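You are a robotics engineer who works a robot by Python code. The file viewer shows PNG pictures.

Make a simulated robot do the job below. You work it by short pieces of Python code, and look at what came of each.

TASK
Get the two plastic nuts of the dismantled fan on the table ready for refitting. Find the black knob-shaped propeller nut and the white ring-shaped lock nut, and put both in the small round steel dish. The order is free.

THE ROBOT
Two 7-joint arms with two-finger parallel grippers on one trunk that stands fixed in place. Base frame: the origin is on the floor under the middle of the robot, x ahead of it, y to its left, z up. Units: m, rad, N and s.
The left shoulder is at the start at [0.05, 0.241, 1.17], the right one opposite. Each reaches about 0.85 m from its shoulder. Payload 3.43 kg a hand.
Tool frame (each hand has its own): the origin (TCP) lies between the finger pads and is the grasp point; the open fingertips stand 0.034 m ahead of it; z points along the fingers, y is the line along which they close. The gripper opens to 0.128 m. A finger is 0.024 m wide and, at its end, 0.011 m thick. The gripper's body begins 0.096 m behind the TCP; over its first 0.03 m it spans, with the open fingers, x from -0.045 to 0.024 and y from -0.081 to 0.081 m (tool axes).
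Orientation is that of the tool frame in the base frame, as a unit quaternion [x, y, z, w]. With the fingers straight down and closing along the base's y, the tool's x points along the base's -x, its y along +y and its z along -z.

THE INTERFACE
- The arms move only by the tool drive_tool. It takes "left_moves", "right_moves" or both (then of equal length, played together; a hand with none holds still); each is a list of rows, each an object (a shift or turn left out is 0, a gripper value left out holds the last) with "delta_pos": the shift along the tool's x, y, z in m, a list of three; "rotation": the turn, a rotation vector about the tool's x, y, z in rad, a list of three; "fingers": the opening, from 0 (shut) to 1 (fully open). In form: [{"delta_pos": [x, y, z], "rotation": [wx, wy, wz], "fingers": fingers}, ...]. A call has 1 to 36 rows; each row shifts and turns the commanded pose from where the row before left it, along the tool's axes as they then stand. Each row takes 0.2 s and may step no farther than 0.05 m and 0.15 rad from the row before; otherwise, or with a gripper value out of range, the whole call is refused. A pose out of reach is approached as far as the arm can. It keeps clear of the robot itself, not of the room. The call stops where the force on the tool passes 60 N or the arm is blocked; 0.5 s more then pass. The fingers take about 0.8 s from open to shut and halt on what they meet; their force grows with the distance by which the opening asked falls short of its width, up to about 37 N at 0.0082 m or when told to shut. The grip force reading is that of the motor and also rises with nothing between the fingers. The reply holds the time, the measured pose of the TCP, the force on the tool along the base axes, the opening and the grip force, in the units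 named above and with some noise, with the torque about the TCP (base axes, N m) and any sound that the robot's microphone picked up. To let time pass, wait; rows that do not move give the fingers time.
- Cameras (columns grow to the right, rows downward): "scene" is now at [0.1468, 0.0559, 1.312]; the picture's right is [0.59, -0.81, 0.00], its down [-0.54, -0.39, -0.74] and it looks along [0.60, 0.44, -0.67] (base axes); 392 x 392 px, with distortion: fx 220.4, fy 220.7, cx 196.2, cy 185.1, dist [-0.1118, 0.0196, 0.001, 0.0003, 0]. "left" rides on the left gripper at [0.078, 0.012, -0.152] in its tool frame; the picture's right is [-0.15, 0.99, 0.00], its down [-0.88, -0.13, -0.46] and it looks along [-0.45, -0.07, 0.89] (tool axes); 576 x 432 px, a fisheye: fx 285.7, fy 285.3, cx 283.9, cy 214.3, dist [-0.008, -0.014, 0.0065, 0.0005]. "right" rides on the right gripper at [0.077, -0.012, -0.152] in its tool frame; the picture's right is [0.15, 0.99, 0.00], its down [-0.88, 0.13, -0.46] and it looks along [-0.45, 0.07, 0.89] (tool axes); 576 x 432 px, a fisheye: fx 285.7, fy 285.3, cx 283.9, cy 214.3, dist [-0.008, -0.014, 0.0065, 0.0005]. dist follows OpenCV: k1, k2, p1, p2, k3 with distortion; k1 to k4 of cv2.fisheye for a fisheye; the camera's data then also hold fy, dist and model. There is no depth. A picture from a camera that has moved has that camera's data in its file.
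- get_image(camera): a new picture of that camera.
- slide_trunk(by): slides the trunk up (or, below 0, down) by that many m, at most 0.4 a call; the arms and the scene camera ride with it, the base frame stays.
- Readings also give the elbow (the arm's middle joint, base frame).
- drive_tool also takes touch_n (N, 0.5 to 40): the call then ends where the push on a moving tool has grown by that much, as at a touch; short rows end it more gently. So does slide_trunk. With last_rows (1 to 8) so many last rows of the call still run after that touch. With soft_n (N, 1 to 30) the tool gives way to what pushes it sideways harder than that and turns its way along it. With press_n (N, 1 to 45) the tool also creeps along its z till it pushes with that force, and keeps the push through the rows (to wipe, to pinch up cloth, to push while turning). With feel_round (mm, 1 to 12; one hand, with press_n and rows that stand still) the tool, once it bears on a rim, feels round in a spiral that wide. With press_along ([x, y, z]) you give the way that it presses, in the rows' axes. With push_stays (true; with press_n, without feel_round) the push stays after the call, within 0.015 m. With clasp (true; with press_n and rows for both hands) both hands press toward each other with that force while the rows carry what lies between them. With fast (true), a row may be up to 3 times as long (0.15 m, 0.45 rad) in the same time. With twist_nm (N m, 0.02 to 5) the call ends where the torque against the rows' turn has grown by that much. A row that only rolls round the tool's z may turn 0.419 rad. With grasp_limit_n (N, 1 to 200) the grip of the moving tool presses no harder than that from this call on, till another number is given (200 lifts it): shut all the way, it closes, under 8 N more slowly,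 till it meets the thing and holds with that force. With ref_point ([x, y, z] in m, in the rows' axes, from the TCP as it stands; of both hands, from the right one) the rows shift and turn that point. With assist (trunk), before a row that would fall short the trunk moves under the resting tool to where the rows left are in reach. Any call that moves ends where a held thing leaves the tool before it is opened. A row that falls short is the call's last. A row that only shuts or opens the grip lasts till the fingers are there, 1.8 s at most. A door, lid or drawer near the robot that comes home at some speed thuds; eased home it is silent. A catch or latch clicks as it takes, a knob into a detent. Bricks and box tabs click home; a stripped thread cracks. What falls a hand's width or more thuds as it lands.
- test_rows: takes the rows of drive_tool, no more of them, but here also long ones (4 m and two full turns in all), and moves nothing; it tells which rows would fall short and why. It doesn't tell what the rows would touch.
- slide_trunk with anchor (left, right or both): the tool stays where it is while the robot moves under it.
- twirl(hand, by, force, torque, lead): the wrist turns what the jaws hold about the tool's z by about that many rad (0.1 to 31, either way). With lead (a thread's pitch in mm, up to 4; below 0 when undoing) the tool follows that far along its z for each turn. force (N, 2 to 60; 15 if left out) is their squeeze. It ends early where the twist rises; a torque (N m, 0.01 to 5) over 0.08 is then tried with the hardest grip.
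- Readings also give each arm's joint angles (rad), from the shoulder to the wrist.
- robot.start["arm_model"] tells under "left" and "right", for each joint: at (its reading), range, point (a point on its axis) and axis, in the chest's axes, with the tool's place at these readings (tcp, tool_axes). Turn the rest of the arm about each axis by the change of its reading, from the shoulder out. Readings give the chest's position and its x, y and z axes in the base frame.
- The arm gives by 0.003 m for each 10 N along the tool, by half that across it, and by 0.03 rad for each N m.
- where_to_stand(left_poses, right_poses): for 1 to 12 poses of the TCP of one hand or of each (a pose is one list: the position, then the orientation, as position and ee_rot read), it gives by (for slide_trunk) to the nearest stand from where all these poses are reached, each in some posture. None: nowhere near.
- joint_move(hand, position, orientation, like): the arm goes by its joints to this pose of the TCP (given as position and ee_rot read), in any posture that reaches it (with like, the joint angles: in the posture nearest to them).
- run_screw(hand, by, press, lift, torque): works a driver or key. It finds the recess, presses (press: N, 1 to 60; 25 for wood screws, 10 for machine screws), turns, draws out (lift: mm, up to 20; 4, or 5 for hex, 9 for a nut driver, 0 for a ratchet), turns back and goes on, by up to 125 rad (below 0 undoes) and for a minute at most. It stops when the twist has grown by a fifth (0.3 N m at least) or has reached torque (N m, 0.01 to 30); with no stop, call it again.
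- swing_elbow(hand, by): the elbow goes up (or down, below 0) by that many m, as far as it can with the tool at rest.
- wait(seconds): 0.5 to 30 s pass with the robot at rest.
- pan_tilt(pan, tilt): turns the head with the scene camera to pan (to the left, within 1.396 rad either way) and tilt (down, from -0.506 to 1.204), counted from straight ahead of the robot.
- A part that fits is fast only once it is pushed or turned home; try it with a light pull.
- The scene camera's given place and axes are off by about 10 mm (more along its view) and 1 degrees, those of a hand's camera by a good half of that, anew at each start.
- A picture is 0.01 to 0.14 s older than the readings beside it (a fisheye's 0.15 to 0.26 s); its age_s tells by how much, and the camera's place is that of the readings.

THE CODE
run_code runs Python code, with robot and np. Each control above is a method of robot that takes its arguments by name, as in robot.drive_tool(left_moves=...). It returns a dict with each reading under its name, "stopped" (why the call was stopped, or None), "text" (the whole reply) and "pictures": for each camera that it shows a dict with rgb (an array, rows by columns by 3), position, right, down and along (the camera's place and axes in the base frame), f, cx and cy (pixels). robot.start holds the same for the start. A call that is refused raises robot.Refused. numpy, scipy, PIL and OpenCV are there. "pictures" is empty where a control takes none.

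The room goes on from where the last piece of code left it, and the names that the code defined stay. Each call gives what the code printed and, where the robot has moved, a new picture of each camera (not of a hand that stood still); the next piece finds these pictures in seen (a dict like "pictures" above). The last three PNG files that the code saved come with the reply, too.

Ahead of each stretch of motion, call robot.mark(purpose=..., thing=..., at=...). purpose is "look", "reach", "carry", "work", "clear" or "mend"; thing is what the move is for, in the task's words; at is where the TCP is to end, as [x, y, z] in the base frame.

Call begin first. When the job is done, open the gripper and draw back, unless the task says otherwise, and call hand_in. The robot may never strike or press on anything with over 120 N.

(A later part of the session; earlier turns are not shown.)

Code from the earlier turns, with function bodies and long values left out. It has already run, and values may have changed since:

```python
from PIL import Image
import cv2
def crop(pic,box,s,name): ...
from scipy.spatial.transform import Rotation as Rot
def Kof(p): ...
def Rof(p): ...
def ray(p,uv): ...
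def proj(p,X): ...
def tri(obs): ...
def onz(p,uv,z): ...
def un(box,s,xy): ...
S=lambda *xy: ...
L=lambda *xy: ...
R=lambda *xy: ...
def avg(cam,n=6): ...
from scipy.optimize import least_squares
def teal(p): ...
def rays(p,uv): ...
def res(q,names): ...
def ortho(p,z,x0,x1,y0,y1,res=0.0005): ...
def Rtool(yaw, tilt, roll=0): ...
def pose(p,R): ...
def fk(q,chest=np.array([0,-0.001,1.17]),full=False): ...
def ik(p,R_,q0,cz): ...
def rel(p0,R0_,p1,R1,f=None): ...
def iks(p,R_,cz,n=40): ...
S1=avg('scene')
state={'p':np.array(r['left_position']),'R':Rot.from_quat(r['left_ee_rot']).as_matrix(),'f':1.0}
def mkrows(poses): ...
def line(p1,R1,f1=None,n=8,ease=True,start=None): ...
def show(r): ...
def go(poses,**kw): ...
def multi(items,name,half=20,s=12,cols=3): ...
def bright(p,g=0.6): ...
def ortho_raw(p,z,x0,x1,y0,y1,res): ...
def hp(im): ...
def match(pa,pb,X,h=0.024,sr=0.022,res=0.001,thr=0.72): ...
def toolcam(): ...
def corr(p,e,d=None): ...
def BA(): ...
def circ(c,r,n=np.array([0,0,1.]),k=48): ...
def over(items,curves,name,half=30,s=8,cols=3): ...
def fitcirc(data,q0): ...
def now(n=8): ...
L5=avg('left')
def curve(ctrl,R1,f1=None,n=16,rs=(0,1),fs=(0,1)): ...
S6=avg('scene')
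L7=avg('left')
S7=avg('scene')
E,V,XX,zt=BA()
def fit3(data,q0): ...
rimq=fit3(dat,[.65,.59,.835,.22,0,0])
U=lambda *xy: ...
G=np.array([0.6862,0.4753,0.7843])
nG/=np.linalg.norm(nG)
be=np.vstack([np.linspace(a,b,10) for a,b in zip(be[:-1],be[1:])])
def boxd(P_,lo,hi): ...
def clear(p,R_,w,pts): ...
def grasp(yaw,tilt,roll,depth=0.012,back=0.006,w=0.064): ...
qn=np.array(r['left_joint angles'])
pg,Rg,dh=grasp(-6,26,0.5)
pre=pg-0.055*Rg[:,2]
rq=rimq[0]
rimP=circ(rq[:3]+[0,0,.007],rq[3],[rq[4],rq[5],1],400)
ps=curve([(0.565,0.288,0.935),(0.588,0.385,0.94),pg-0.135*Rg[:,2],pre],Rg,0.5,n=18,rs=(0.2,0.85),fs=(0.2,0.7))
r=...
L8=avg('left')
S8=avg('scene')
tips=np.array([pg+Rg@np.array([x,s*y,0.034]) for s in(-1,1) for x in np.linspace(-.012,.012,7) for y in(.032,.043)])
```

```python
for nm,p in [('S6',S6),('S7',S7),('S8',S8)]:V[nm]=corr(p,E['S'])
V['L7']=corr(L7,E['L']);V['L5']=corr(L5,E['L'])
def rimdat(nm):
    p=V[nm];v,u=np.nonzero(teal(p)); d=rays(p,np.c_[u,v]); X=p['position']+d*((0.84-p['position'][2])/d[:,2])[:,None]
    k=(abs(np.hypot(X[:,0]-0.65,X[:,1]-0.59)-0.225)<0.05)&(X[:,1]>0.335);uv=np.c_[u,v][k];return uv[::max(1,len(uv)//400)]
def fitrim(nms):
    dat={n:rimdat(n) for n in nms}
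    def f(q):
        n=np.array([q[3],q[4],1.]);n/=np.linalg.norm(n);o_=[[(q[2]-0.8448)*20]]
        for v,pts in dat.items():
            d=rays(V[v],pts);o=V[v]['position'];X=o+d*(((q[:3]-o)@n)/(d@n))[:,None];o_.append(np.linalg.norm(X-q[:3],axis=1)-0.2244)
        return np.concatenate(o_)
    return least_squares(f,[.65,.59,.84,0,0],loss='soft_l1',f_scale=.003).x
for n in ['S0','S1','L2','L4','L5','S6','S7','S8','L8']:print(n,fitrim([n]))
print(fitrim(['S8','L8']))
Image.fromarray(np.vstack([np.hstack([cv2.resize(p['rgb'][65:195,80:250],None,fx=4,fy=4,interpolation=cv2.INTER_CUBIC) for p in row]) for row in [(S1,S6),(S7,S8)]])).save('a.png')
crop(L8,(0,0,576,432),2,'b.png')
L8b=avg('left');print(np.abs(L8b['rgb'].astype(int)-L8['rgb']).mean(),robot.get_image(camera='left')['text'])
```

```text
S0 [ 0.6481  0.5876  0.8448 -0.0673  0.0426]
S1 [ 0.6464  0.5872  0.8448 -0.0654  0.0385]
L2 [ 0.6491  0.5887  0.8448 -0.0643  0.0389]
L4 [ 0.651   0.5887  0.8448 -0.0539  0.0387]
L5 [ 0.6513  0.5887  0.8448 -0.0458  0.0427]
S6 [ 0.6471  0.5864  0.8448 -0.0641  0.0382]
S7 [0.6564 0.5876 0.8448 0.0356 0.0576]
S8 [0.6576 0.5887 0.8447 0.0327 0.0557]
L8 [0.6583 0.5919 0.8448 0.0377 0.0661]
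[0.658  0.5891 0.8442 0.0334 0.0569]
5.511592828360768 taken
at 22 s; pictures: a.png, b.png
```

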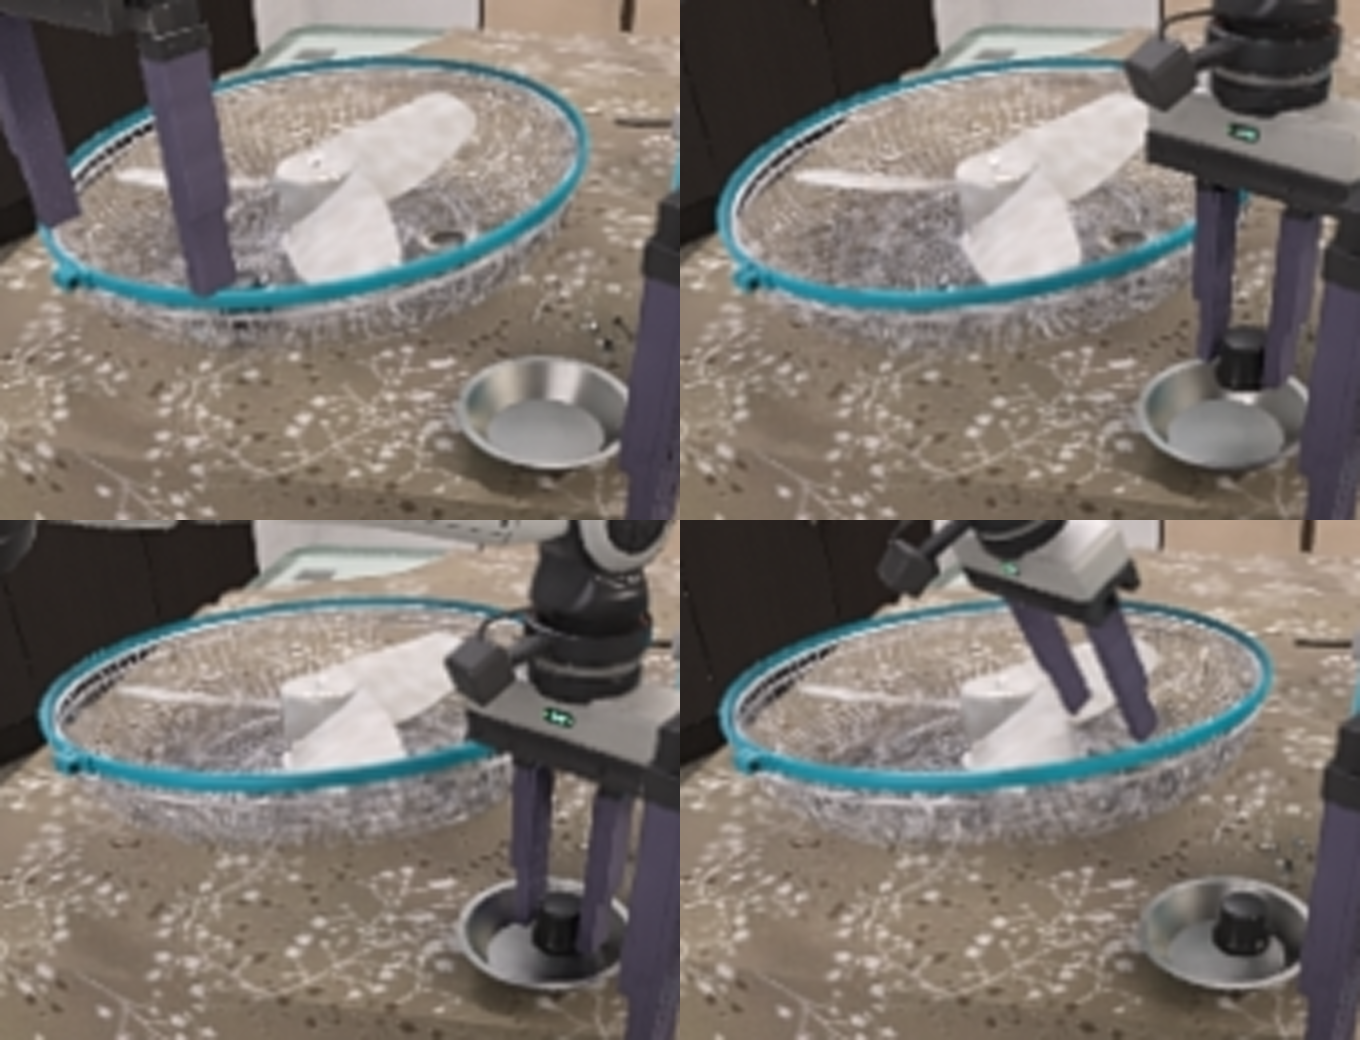

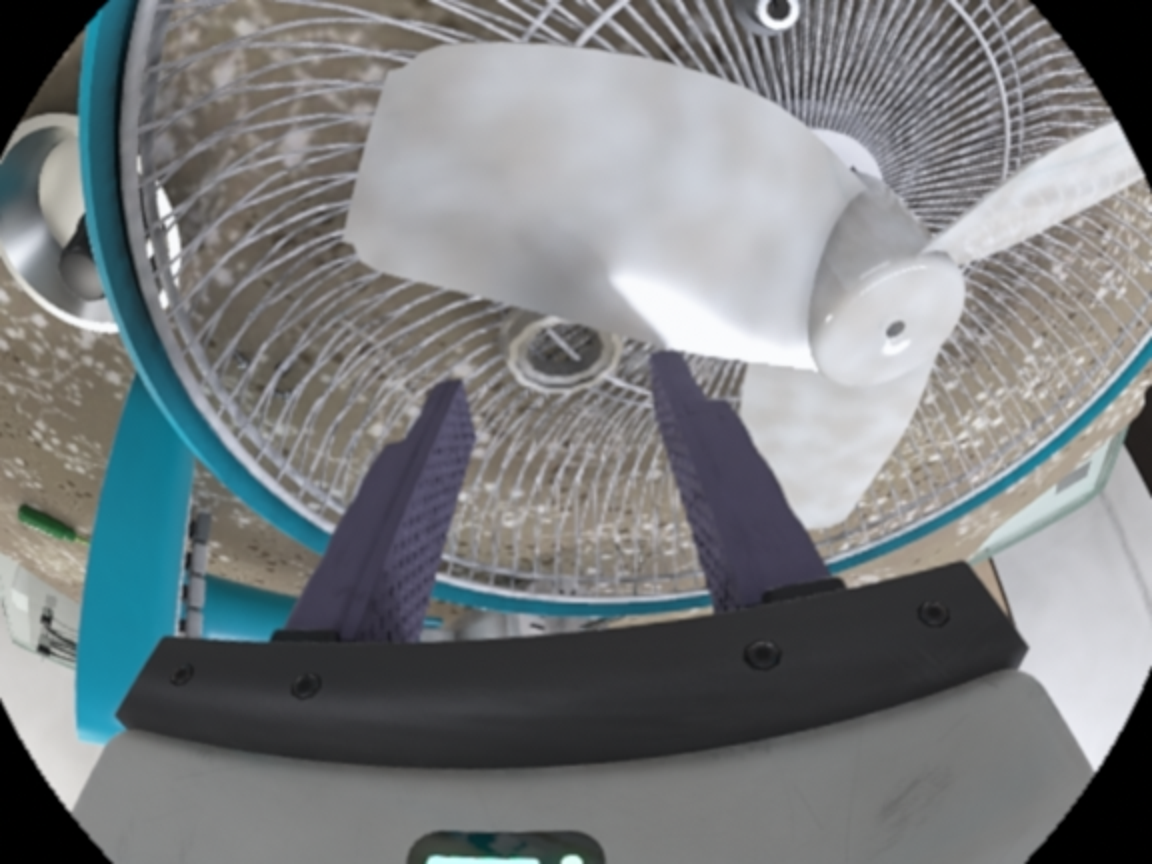

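```python
L8c=avg('left');print(np.abs(L8c['rgb'].astype(int)-L8b['rgb']).mean(),L8['rgb'].mean(),L8b['rgb'].mean(),L8c['rgb'].mean(),L8['position'],L8b['position'],L8c['position'])
V['L8']=corr(L8c,E['L']);V['S8']=corr(avg('scene'),E['S']);print(fitrim(['L8']),fitrim(['S8']))
n0=np.array([-0.0655,0.039,1]);n1=np.array([0.034,0.058,1]);n0/=np.linalg.norm(n0);n1/=np.linalg.norm(n1)
Rk=Rot.from_rotvec(np.cross(n0,n1)).as_matrix();piv=np.array([0.655,0.595,0.75])
Tk=lambda X:(np.array(X)-piv)@Rk.T+piv
print(Tk([0.6485,0.588,0.8448]),Tk(G),proj(V['L8'],Tk([XX['hub'],XX['steel']])))
G2=Tk(G);nG2=Rk@nG;be2=Tk(be)
over([('L8',V['L8'],G2+[0,0.04,0])],[circ(G2,.0164,nG2),circ(G2,.025,nG2),circ(G2-nG2*.016,.027,nG2),be2,Tk([XX['hub']])],'a.png',half=150,s=4,cols=1)
over([('L8',V['L8'],G2),('L7',V['L7'],G2),('S8',V['S8'],G2),('S7',V['S7'],G2)],[circ(G2,.0164,nG2),circ(G2,.025,nG2),circ(G2-nG2*.016,.027,nG2),be2,Tk([XX['hub']])],'b.png',half=60,s=5,cols=2)
multi([('L8',V['L8'],G2)],'c.png',half=40,s=12,cols=1)
```

```text
5.167940618569959 124.81080005787037 119.30288039051783 124.46707818930041 [0.5182 0.5029 0.9623] [0.5182 0.5029 0.9623] [0.5182 0.5029 0.9623]
[0.6571 0.5921 0.8449 0.0371 0.0646] [0.6574 0.5886 0.8447 0.0334 0.0557]
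[0.6579 0.5898 0.8451] [0.6889 0.4758 0.7833] [[448.8703 163.6103]
 [390.9786   1.8136]]
at 22 s; pictures: a.png, b.png, c.png
```

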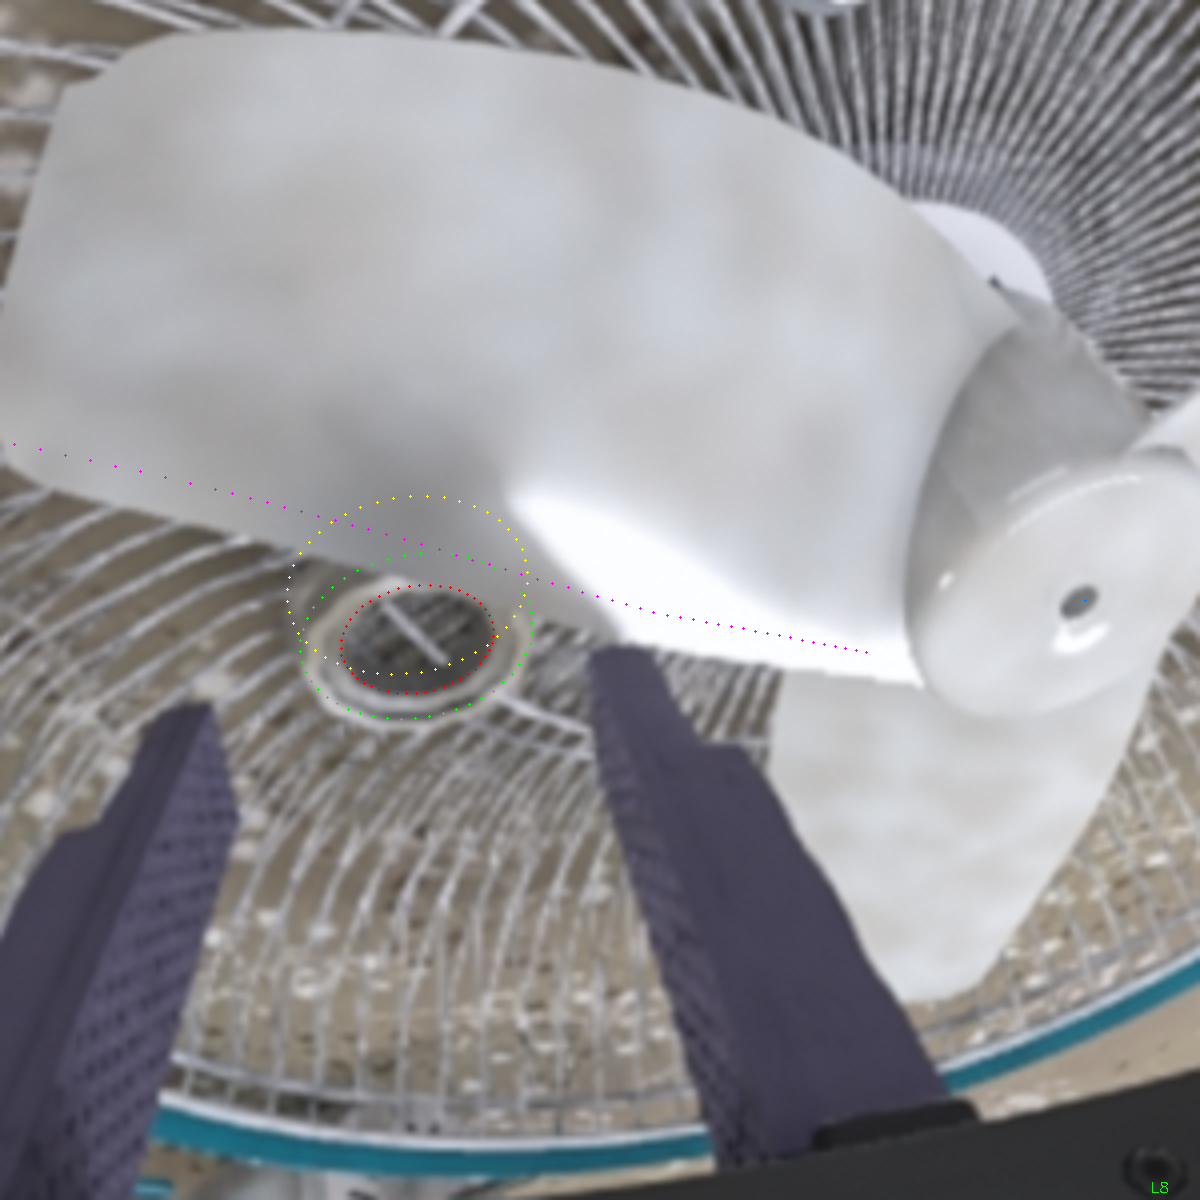

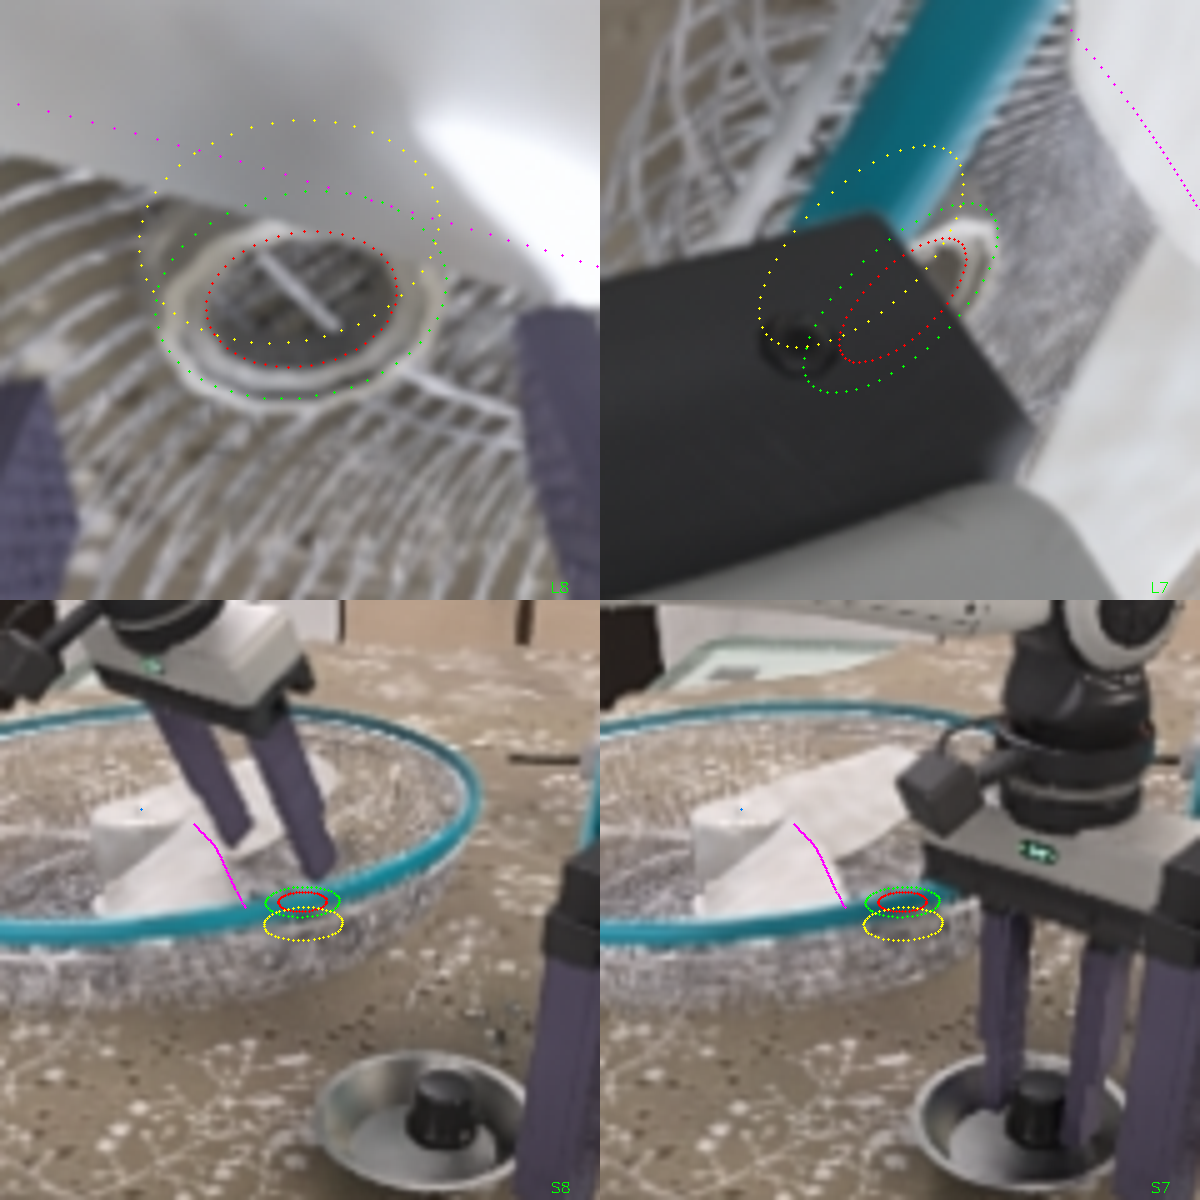

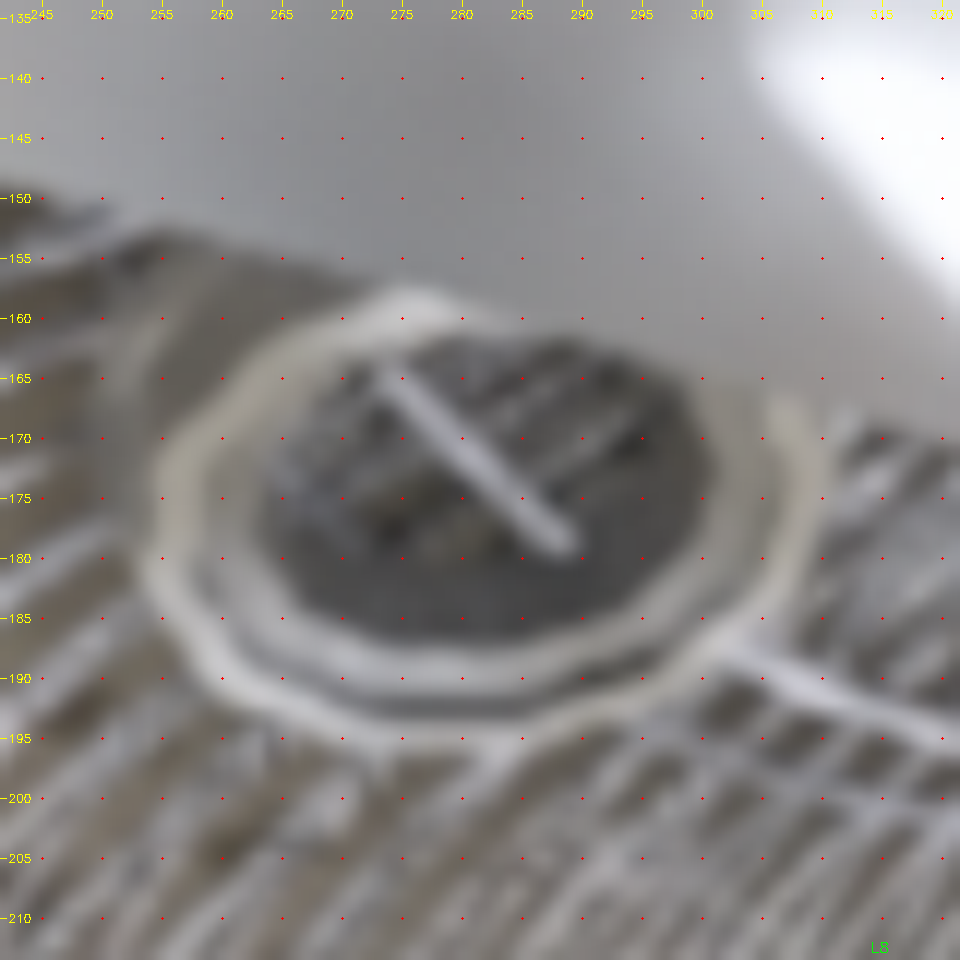

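```python
c7=proj(V['L7'],G2)[0].round().astype(int)-60
e7=np.array([un(c7,5,(x-600,y)) for x,y in [(1072,85),(1090,127),(1112,162),(1135,198),(1157,230)]])
c8=proj(V['L8'],G2+[0,.04,0])[0].round().astype(int)-150
e8=np.array([un(c8,4,xy) for xy in [(50,487),(170,520),(290,552),(400,580),(540,618),(660,648),(780,668),(900,683)]])
for z in (0.82,0.825,0.83,0.835,0.84):
    A=np.array([onz(V['L8'],u,z) for u in e8]);B=np.array([onz(V['L7'],u,z) for u in e7])
    print(z,B[:,1],B[:,0]-np.interp(B[:,1],A[:,1],A[:,0]))
curves=[]
for z in (0.82,0.83,0.84):
    A=np.array([onz(V['L8'],u,z) for u in e8]);curves.append(np.vstack([np.linspace(a,b,3) for a,b in zip(A[:-1],A[1:])]))
over([('L8',V['L8'],[.64,.5,.83]),('L7',V['L7'],[.64,.5,.83])],curves,'a.png',half=60,s=5,cols=2)
over([('S8',V['S8'],[.64,.5,.83]),('S7',V['S7'],[.64,.5,.83])],curves,'b.png',half=22,s=14,cols=2)
```

```text
0.82 [0.4584 0.4669 0.4769 0.4885 0.5006] [-0.0136 -0.0106 -0.0085 -0.0063 -0.0044]
0.825 [0.452  0.4602 0.4698 0.481  0.4926] [-0.0084 -0.0056 -0.004  -0.0018 -0.    ]
0.83 [0.4457 0.4535 0.4627 0.4734 0.4845] [-0.003  -0.0005  0.0009  0.0026  0.0043]
0.835 [0.4393 0.4468 0.4556 0.4658 0.4764] [-0.0019  0.0049  0.0059  0.0073  0.0087]
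0.84 [0.4329 0.4401 0.4485 0.4582 0.4683] [-0.0036  0.0045  0.0112  0.0122  0.0133]
at 22 s; pictures: a.png, b.png
```

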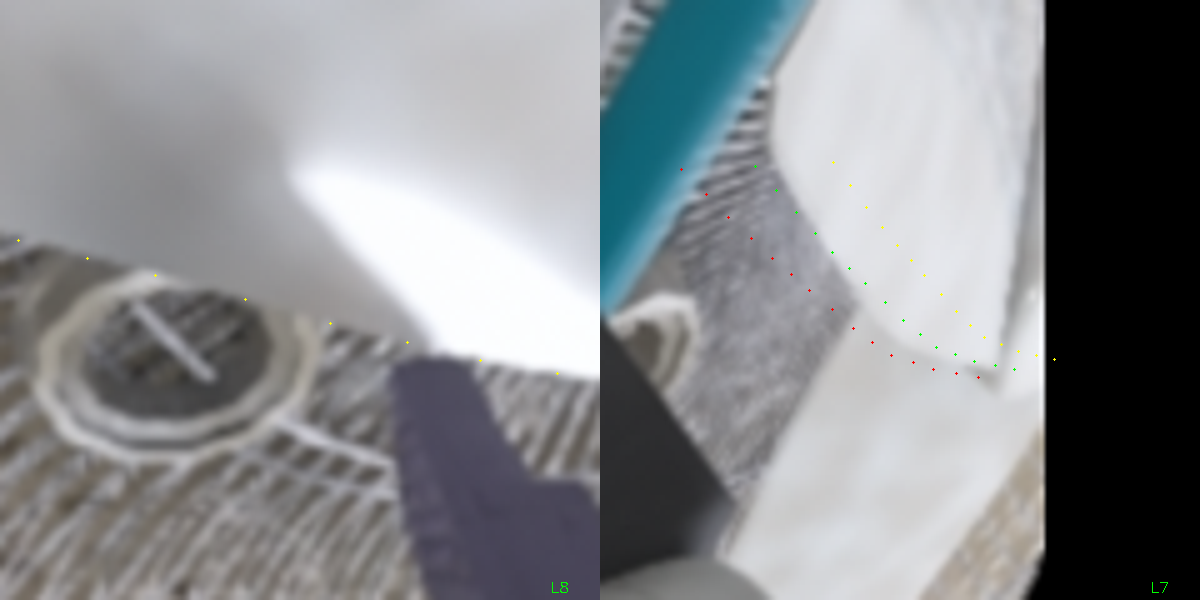

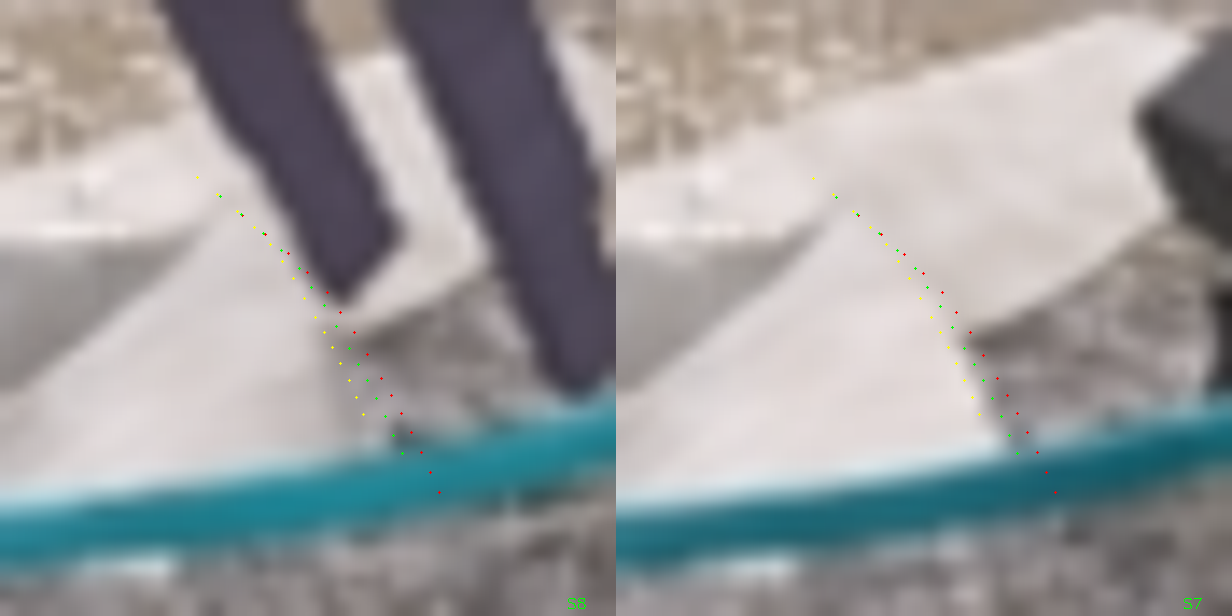

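```python
A=np.array([onz(V['L8'],u,0.8262) for u in e8]);print(A)
be=np.vstack([np.linspace(a,b,12) for a,b in zip(A[:-1],A[1:])])
G=np.array([0.6892,0.4756,0.783]);nG=nG2;print(nG)
pm=np.array(r['left_position']);Rm=Rot.from_quat(r['left_ee_rot']).as_matrix();print('now',clear(pm,Rm,.063,be))
off=state['p']-pm
for yaw in (-6,-12,-18,-24):
    for roll in (-1,1,3):
        for tilt in np.arange(22,40,1.):
            p,R_,dh=grasp(yaw,tilt,roll,depth=0.013,back=0.005)
            if 'every row' in robot.test_rows(left_moves=mkrows([(p+off+[.002,.001,0],R_,0.5)]))['text']:break
        print(yaw,roll,tilt,p,'clear %.4f'%clear(p,R_,0.063,be),'dh %.4f'%(dh*.05))
```

```text
[[0.6007 0.4404 0.8262]
 [0.6123 0.4545 0.8262]
 [0.6238 0.4691 0.8262]
 [0.6342 0.4833 0.8262]
 [0.6484 0.5028 0.8262]
 [0.661  0.5214 0.8262]
 [0.6721 0.5425 0.8262]
 [0.6828 0.5664 0.8262]]
[0.0362 0.0539 0.9979]
now 0.0
-6 -1 25.0 [0.6804 0.4765 0.8074] clear 0.0000 dh 0.0020
-6 1 24.0 [0.6809 0.4752 0.8087] clear 0.0023 dh 0.0037
-6 3 24.0 [0.6808 0.474  0.8098] clear 0.0037 dh 0.0055
-12 -1 27.0 [0.6794 0.4776 0.8073] clear 0.0008 dh 0.0021
-12 1 26.0 [0.6798 0.4763 0.8086] clear 0.0035 dh 0.0039
-12 3 24.0 [0.6808 0.4749 0.8099] clear 0.0071 dh 0.0056
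-18 -1 31.0 [0.6773 0.4793 0.807 ] clear 0.0003 dh 0.0022
-18 1 28.0 [0.6788 0.4777 0.8085] clear 0.0051 dh 0.0040
-18 3 26.0 [0.6796 0.4761 0.8098] clear 0.0088 dh 0.0057
-24 -1 39.0 [0.6734 0.4825 0.8056] clear 0.0000 dh 0.0023
-24 1 33.0 [0.6763 0.48   0.8079] clear 0.0035 dh 0.0041
-24 3 29.0 [0.6781 0.4779 0.8095] clear 0.0094 dh 0.0058
at 22 s; pictures: scene
```

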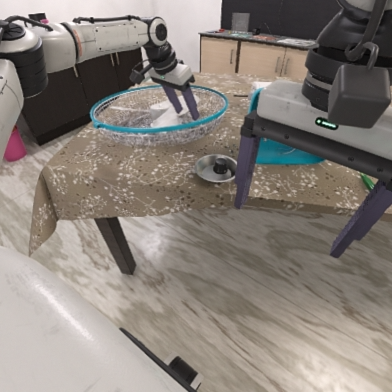

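```python
G=np.array([0.6896,0.4756,0.783])
best=[]
for yaw in (-8,-11,-14,-17):
    for roll in (-0.5,0.5):
        for tilt in np.arange(24,34,.5):
            p,R_,dh=grasp(yaw,tilt,roll,depth=0.012,back=0.003);p=p-0.0015*R_[:,1]
            if ik(p+[.001,0,0],R_,qn,0.988)[1]<1e-4 and 'every row' in robot.test_rows(left_moves=mkrows([(p+off+[.002,.001,0],R_,0.5)]))['text']:break
        print(yaw,roll,tilt,p,'clear %.4f'%clear(p,R_,0.063,be),'dh %.4f'%(dh*.05),ik(p,R_,qn,0.988)[0].round(2))
print(r['chest position'])
```

```text
-8 -0.5 26.5 [0.6817 0.4749 0.8086] clear 0.0022 dh 0.0025 [-1.15  2.53  0.41  0.72  2.72 -0.91 -0.47]
-8 0.5 26.0 [0.6819 0.4743 0.8092] clear 0.0037 dh 0.0034 [-1.15  2.53  0.43  0.72  2.67 -0.91 -0.44]
-11 -0.5 27.5 [0.6811 0.4754 0.8085] clear 0.0029 dh 0.0026 [-1.15  2.51  0.4   0.72  2.76 -0.9  -0.55]
-11 0.5 26.5 [0.6816 0.4747 0.8092] clear 0.0048 dh 0.0034 [-1.15  2.54  0.38  0.71  2.76 -0.91 -0.54]
-14 -0.5 29.0 [0.6802 0.4761 0.8084] clear 0.0031 dh 0.0026 [-1.15  2.49  0.43  0.73  2.78 -0.89 -0.63]
-14 0.5 27.5 [0.681  0.4753 0.8091] clear 0.0056 dh 0.0035 [-1.15  2.53  0.37  0.7   2.82 -0.91 -0.63]
-17 -0.5 31.0 [0.6791 0.4769 0.8082] clear 0.0028 dh 0.0027 [-1.15  2.45  0.46  0.75  2.79 -0.88 -0.71]
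-17 0.5 29.5 [0.6798 0.4761 0.809 ] clear 0.0052 dh 0.0035 [-1.15  2.48  0.43  0.73  2.79 -0.89 -0.7 ]
[0.0, -0.0002, 0.9897]
at 22 s; pictures: scene
```

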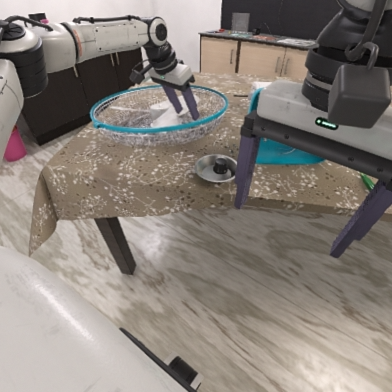

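```python
pg,Rg,dh=grasp(-12,27,0.3,depth=0.012,back=0.003);pg=pg-0.0015*Rg[:,1]
mid=pg-0.028*Rg[:,2]+[0.002,0,0]
ps=line(mid+off,Rg,n=4,ease=False);ps+=line(pg+off-0.008*Rg[:,2],Rg,n=4,ease=False,start=ps[-1]);ps+=line(pg+off,Rg,n=3,ease=False,start=ps[-1])
print([round(float(clear(p-off,R_,0.063,be)),4) for p,R_,f in ps],pg)
robot.mark(purpose='reach',thing='white ring-shaped lock nut',at=[float(x) for x in pg])
r=go(ps,touch_n=2)
L9=avg('left');S9=avg('scene');V['L9']=corr(L9,E['L']);V['S9']=corr(S9,E['S'])
print(fitrim(['L9']),fitrim(['S9']))
over([('L9',V['L9'],G)],[circ(G,.0164,nG),circ(G,.025,nG),be],'a.png',half=90,s=6,cols=1)
crop(S9,(120,60,250,160),7,'b.png')
```

```text
[0.0008, 0.0034, 0.0055, 0.0077, 0.0059, 0.0055, 0.0051, 0.0047, 0.0047, 0.0047, 0.0047] [0.6813 0.475  0.8091]
stopped None | t 25.5 | p [0.6815, 0.4741, 0.811] | q [0.101, 0.967, -0.02, 0.232] | F [-0.5, -0.2, 0.6] | T [0.01, -0.01, 0.01] | w 0.0631 0.1 | j [-1.155, 2.522, 0.414, 0.714, 2.735, -0.911, -0.548]
left joints allow a turn about the tool's z of: [2.443, -3.491]
[ 0.4038  0.6704  0.8448 -0.0634  0.3411] [0.6602 0.5862 0.8448 0.0557 0.0243]
at 25 s; pictures: scene, left, a.png, b.png
```

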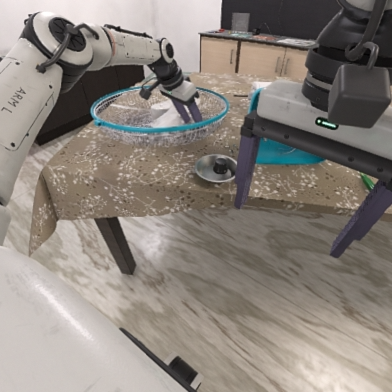

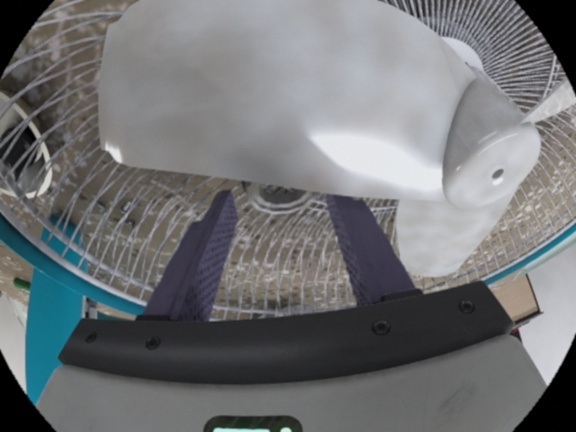

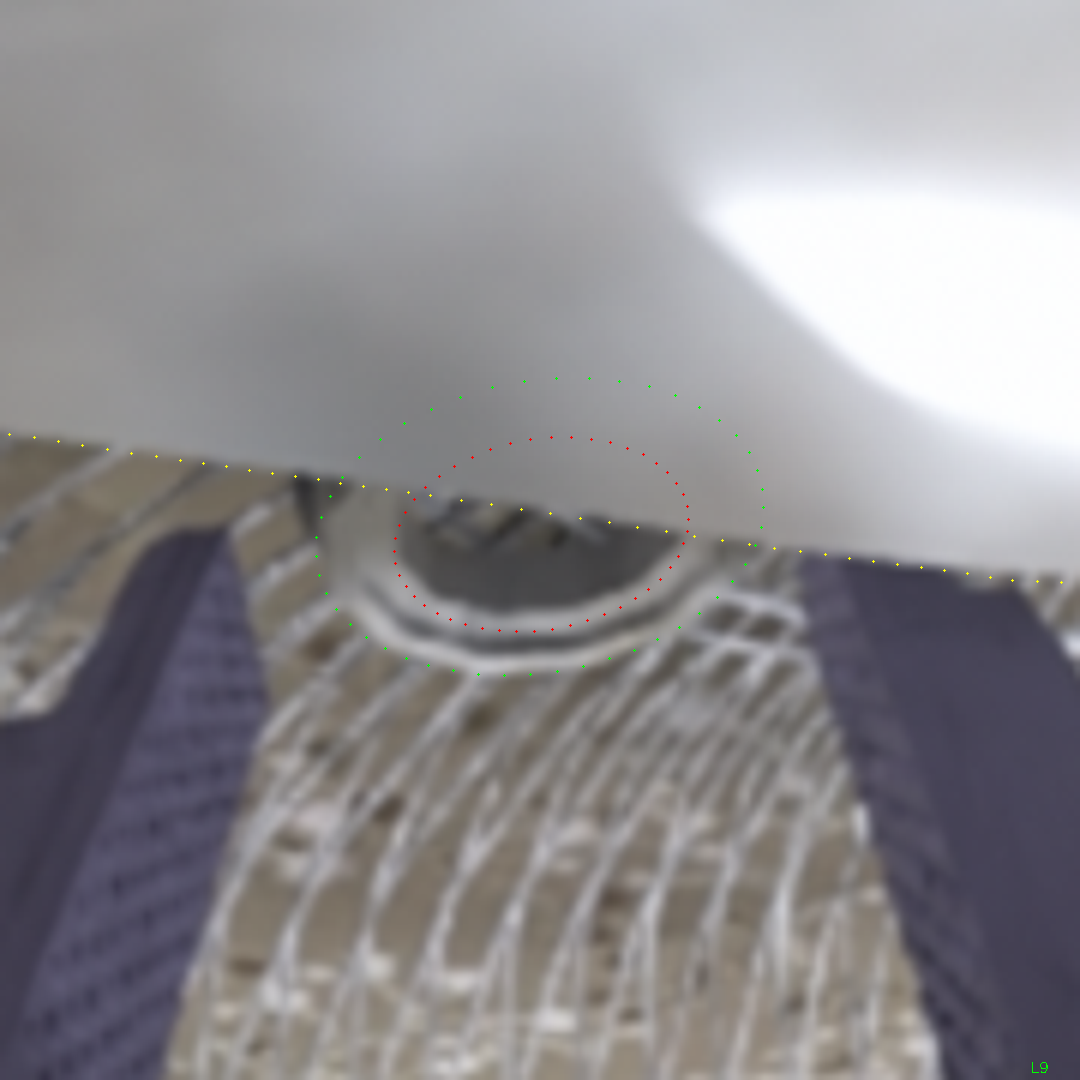

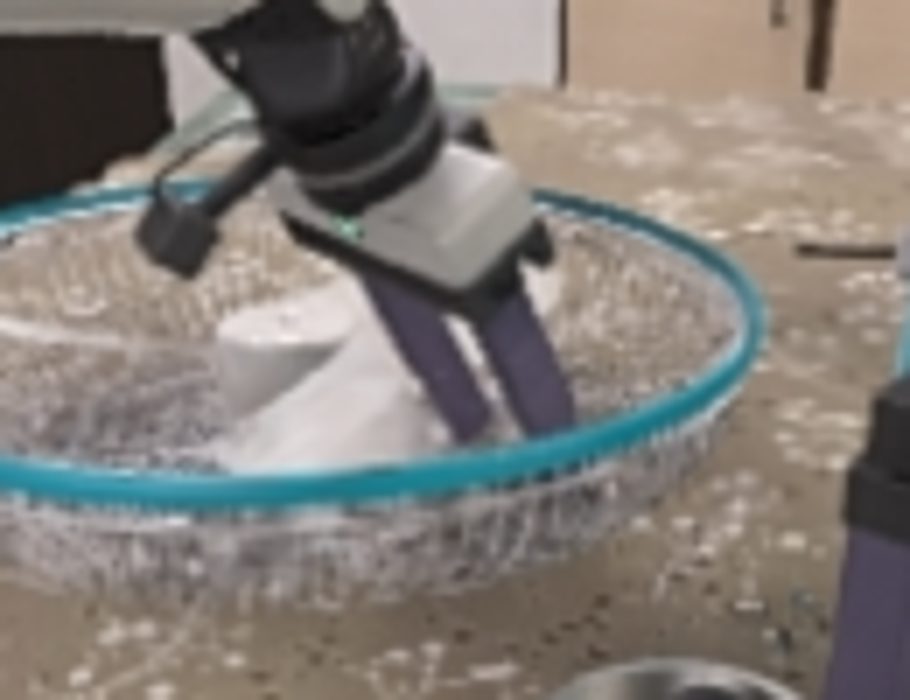

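```python
r=go(line(state['p']+0.002*Rg[:,1]+[0,0,-0.0015],Rg,0.435,n=1,ease=False)+[(state['p']+0.002*Rg[:,1]+[0,0,-0.002],Rg,0.435)])
L10=avg('left');S10=avg('scene');V['L10']=corr(L10,E['L']);V['S10']=corr(S10,E['S'])
print(fitrim(['S10']),r['chest position'])
over([('L10',V['L10'],G)],[circ(G,.0164,nG),circ(G,.025,nG),be],'a.png',half=90,s=6,cols=1)
crop(S10,(120,60,250,160),7,'b.png')
```

```text
stopped None | t 26.1 | p [0.6829, 0.477, 0.8073] | q [0.101, 0.967, -0.022, 0.232] | F [-0.8, -0.3, 0.1] | T [0.01, 0.0, 0.02] | w 0.0571 0.1 | j [-1.161, 2.543, 0.351, 0.691, 2.826, -0.913, -0.588]
left joints allow a turn about the tool's z of: [2.443, -3.491]
[0.661  0.5856 0.8448 0.0598 0.0121] [0.0, -0.0001, 0.9898]
at 26 s; pictures: scene, left, a.png, b.png
```

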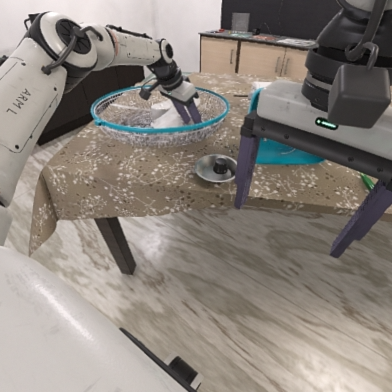

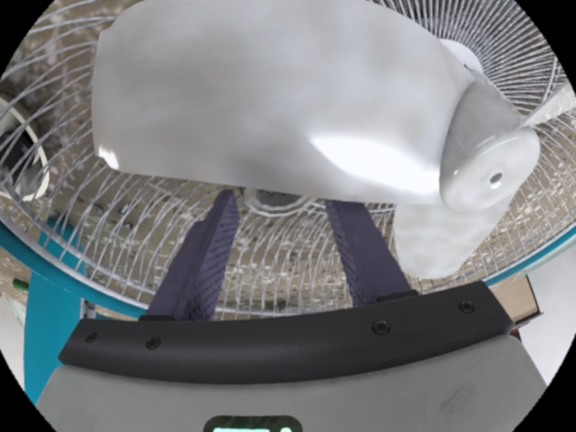

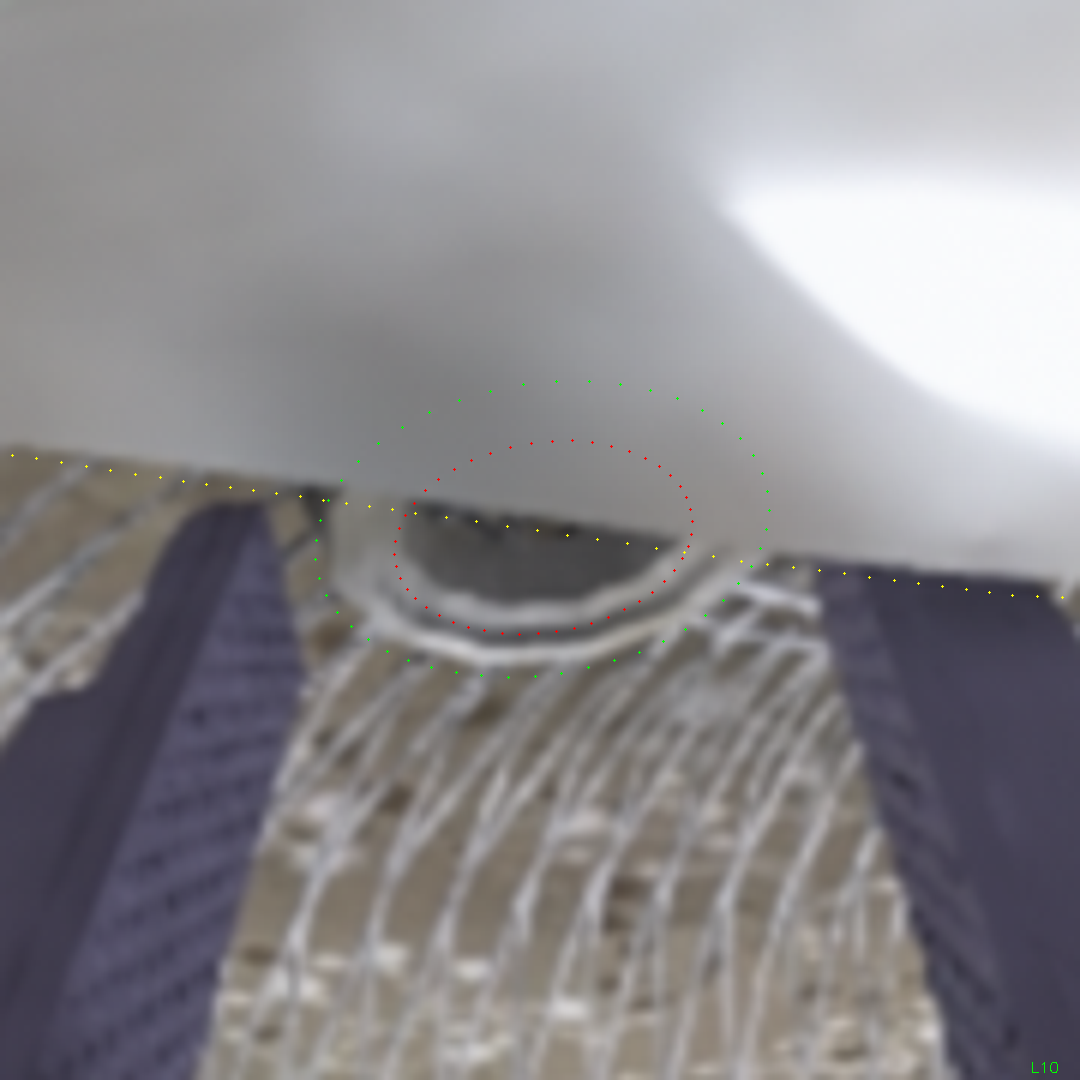

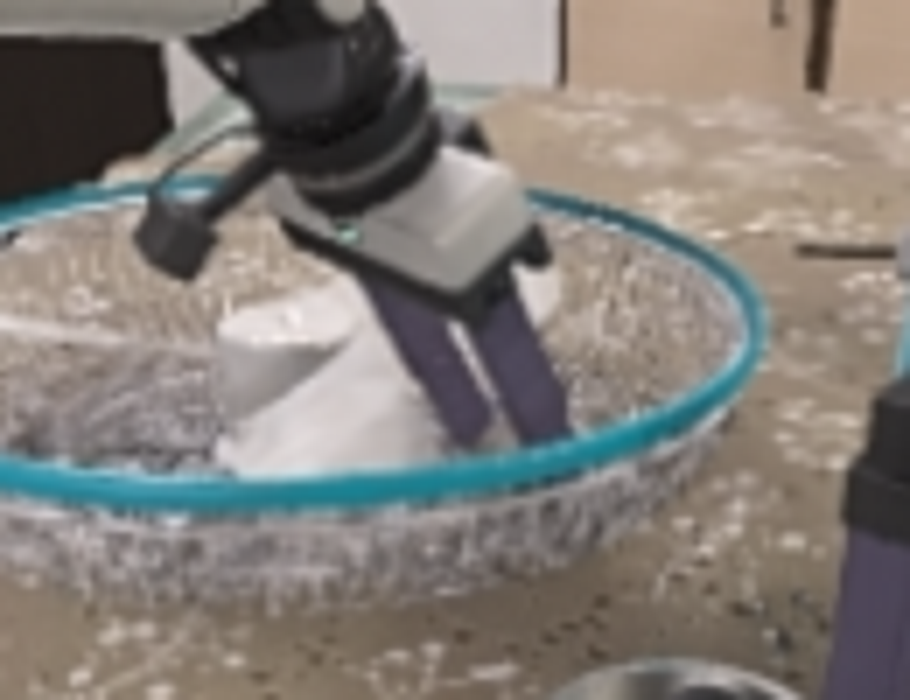

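```python
r=go([(state['p'],state['R'],0.0)],grasp_limit_n=14)
L11=avg('left');S11=avg('scene');V['L11']=corr(L11,E['L']);V['S11']=corr(S11,E['S'])
print(fitrim(['S11']))
crop(L11,(200,130,380,280),6,'a.png')
```

```text
stopped None | t 27.2 | p [0.6829, 0.4768, 0.8072] | q [0.101, 0.967, -0.022, 0.232] | F [0.9, -0.1, 0.0] | T [-0.01, 0.02, -0.02] | w 0.0511 10.9 | j [-1.161, 2.543, 0.351, 0.689, 2.824, -0.913, -0.586]
left joints allow a turn about the tool's z of: [2.443, -3.491]
[0.6598 0.5847 0.8448 0.0647 0.0146]
at 27 s; pictures: scene, left, a.png
```

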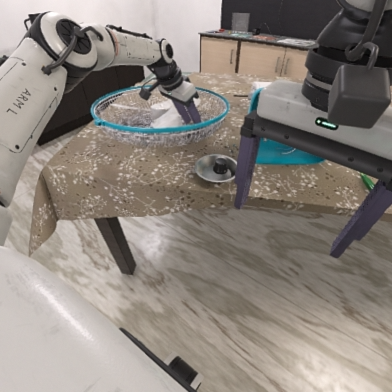

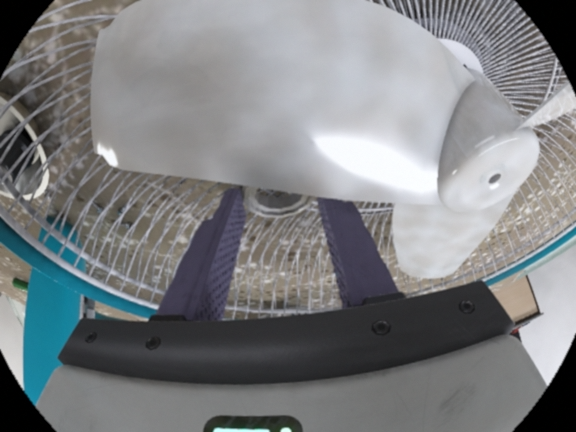

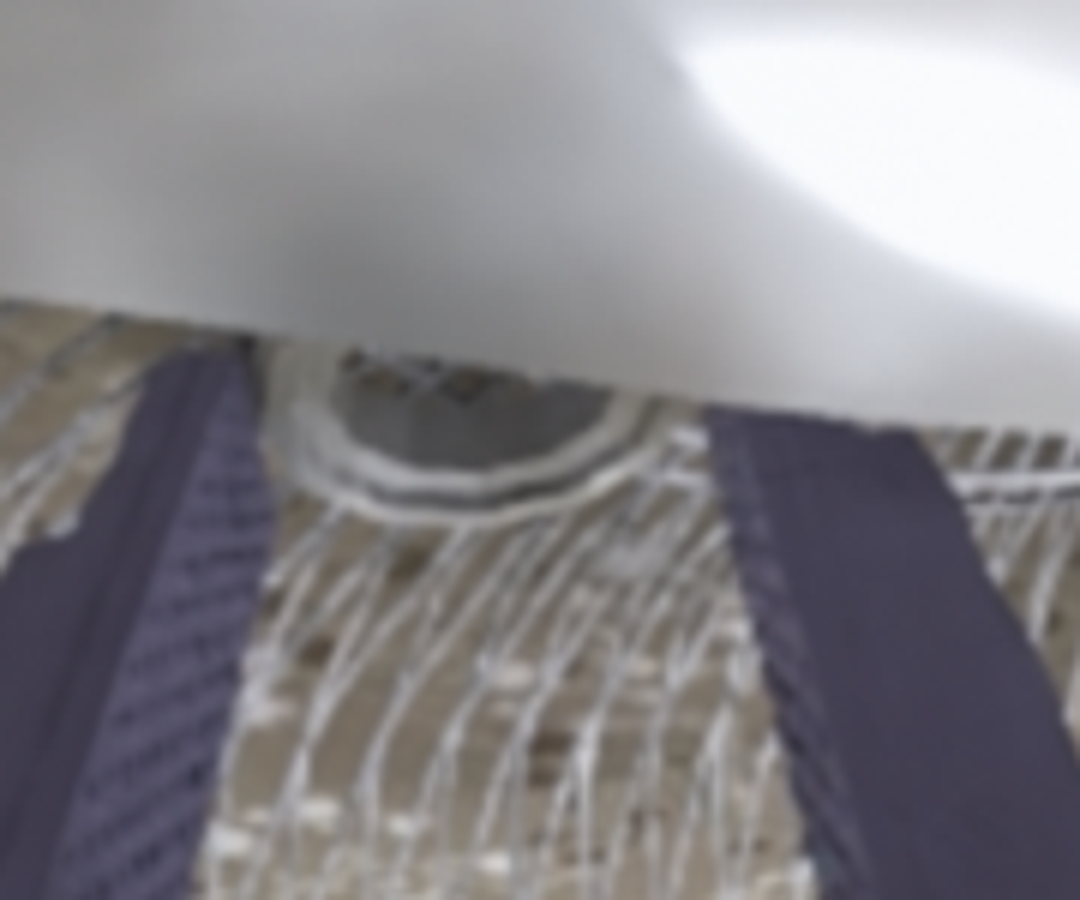

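```python
robot.mark(purpose='carry',thing='white ring-shaped lock nut',at=[0.525,0.289,0.805])
ps=line(state['p']+[-0.012,-0.016,0.085],Rg,n=8)
r=go(ps)
L12=avg('left');S12=avg('scene');V['L12']=corr(L12,E['L']);V['S12']=corr(S12,E['S'])
print(fitrim(['S12']))
Rm=Rot.from_quat(r['left_ee_rot']).as_matrix();pm=np.array(r['left_position'])
Gc=pm+Rm@np.array([0.008,0,0.03])
multi([('L12',V['L12'],Gc)],'a.png',half=55,s=9,cols=1)
multi([('S12',V['S12'],Gc)],'b.png',half=20,s=20,cols=1)
```

```text
stopped stopped in row 8 (left hand): the held thing left the tool; the commanded pose is now the measured one | t 29.1 | p [0.6709, 0.461, 0.8925] | q [0.101, 0.967, -0.021, 0.232] | F [-0.1, 0.4, -0.8] | T [0.01, -0.03, -0.01] | w 0.0448 0.1 | j [-1.033, 2.449, 0.684, 0.771, 2.379, -1.089, -0.37]
left joints allow a turn about the tool's z of: [2.618, -3.491]
stopped in row 8 (left hand): the held thing left the tool; the commanded pose is now the measured one
[0.6588 0.5848 0.8447 0.0675 0.0141]
at 32 s; pictures: scene, left, a.png, b.png
```

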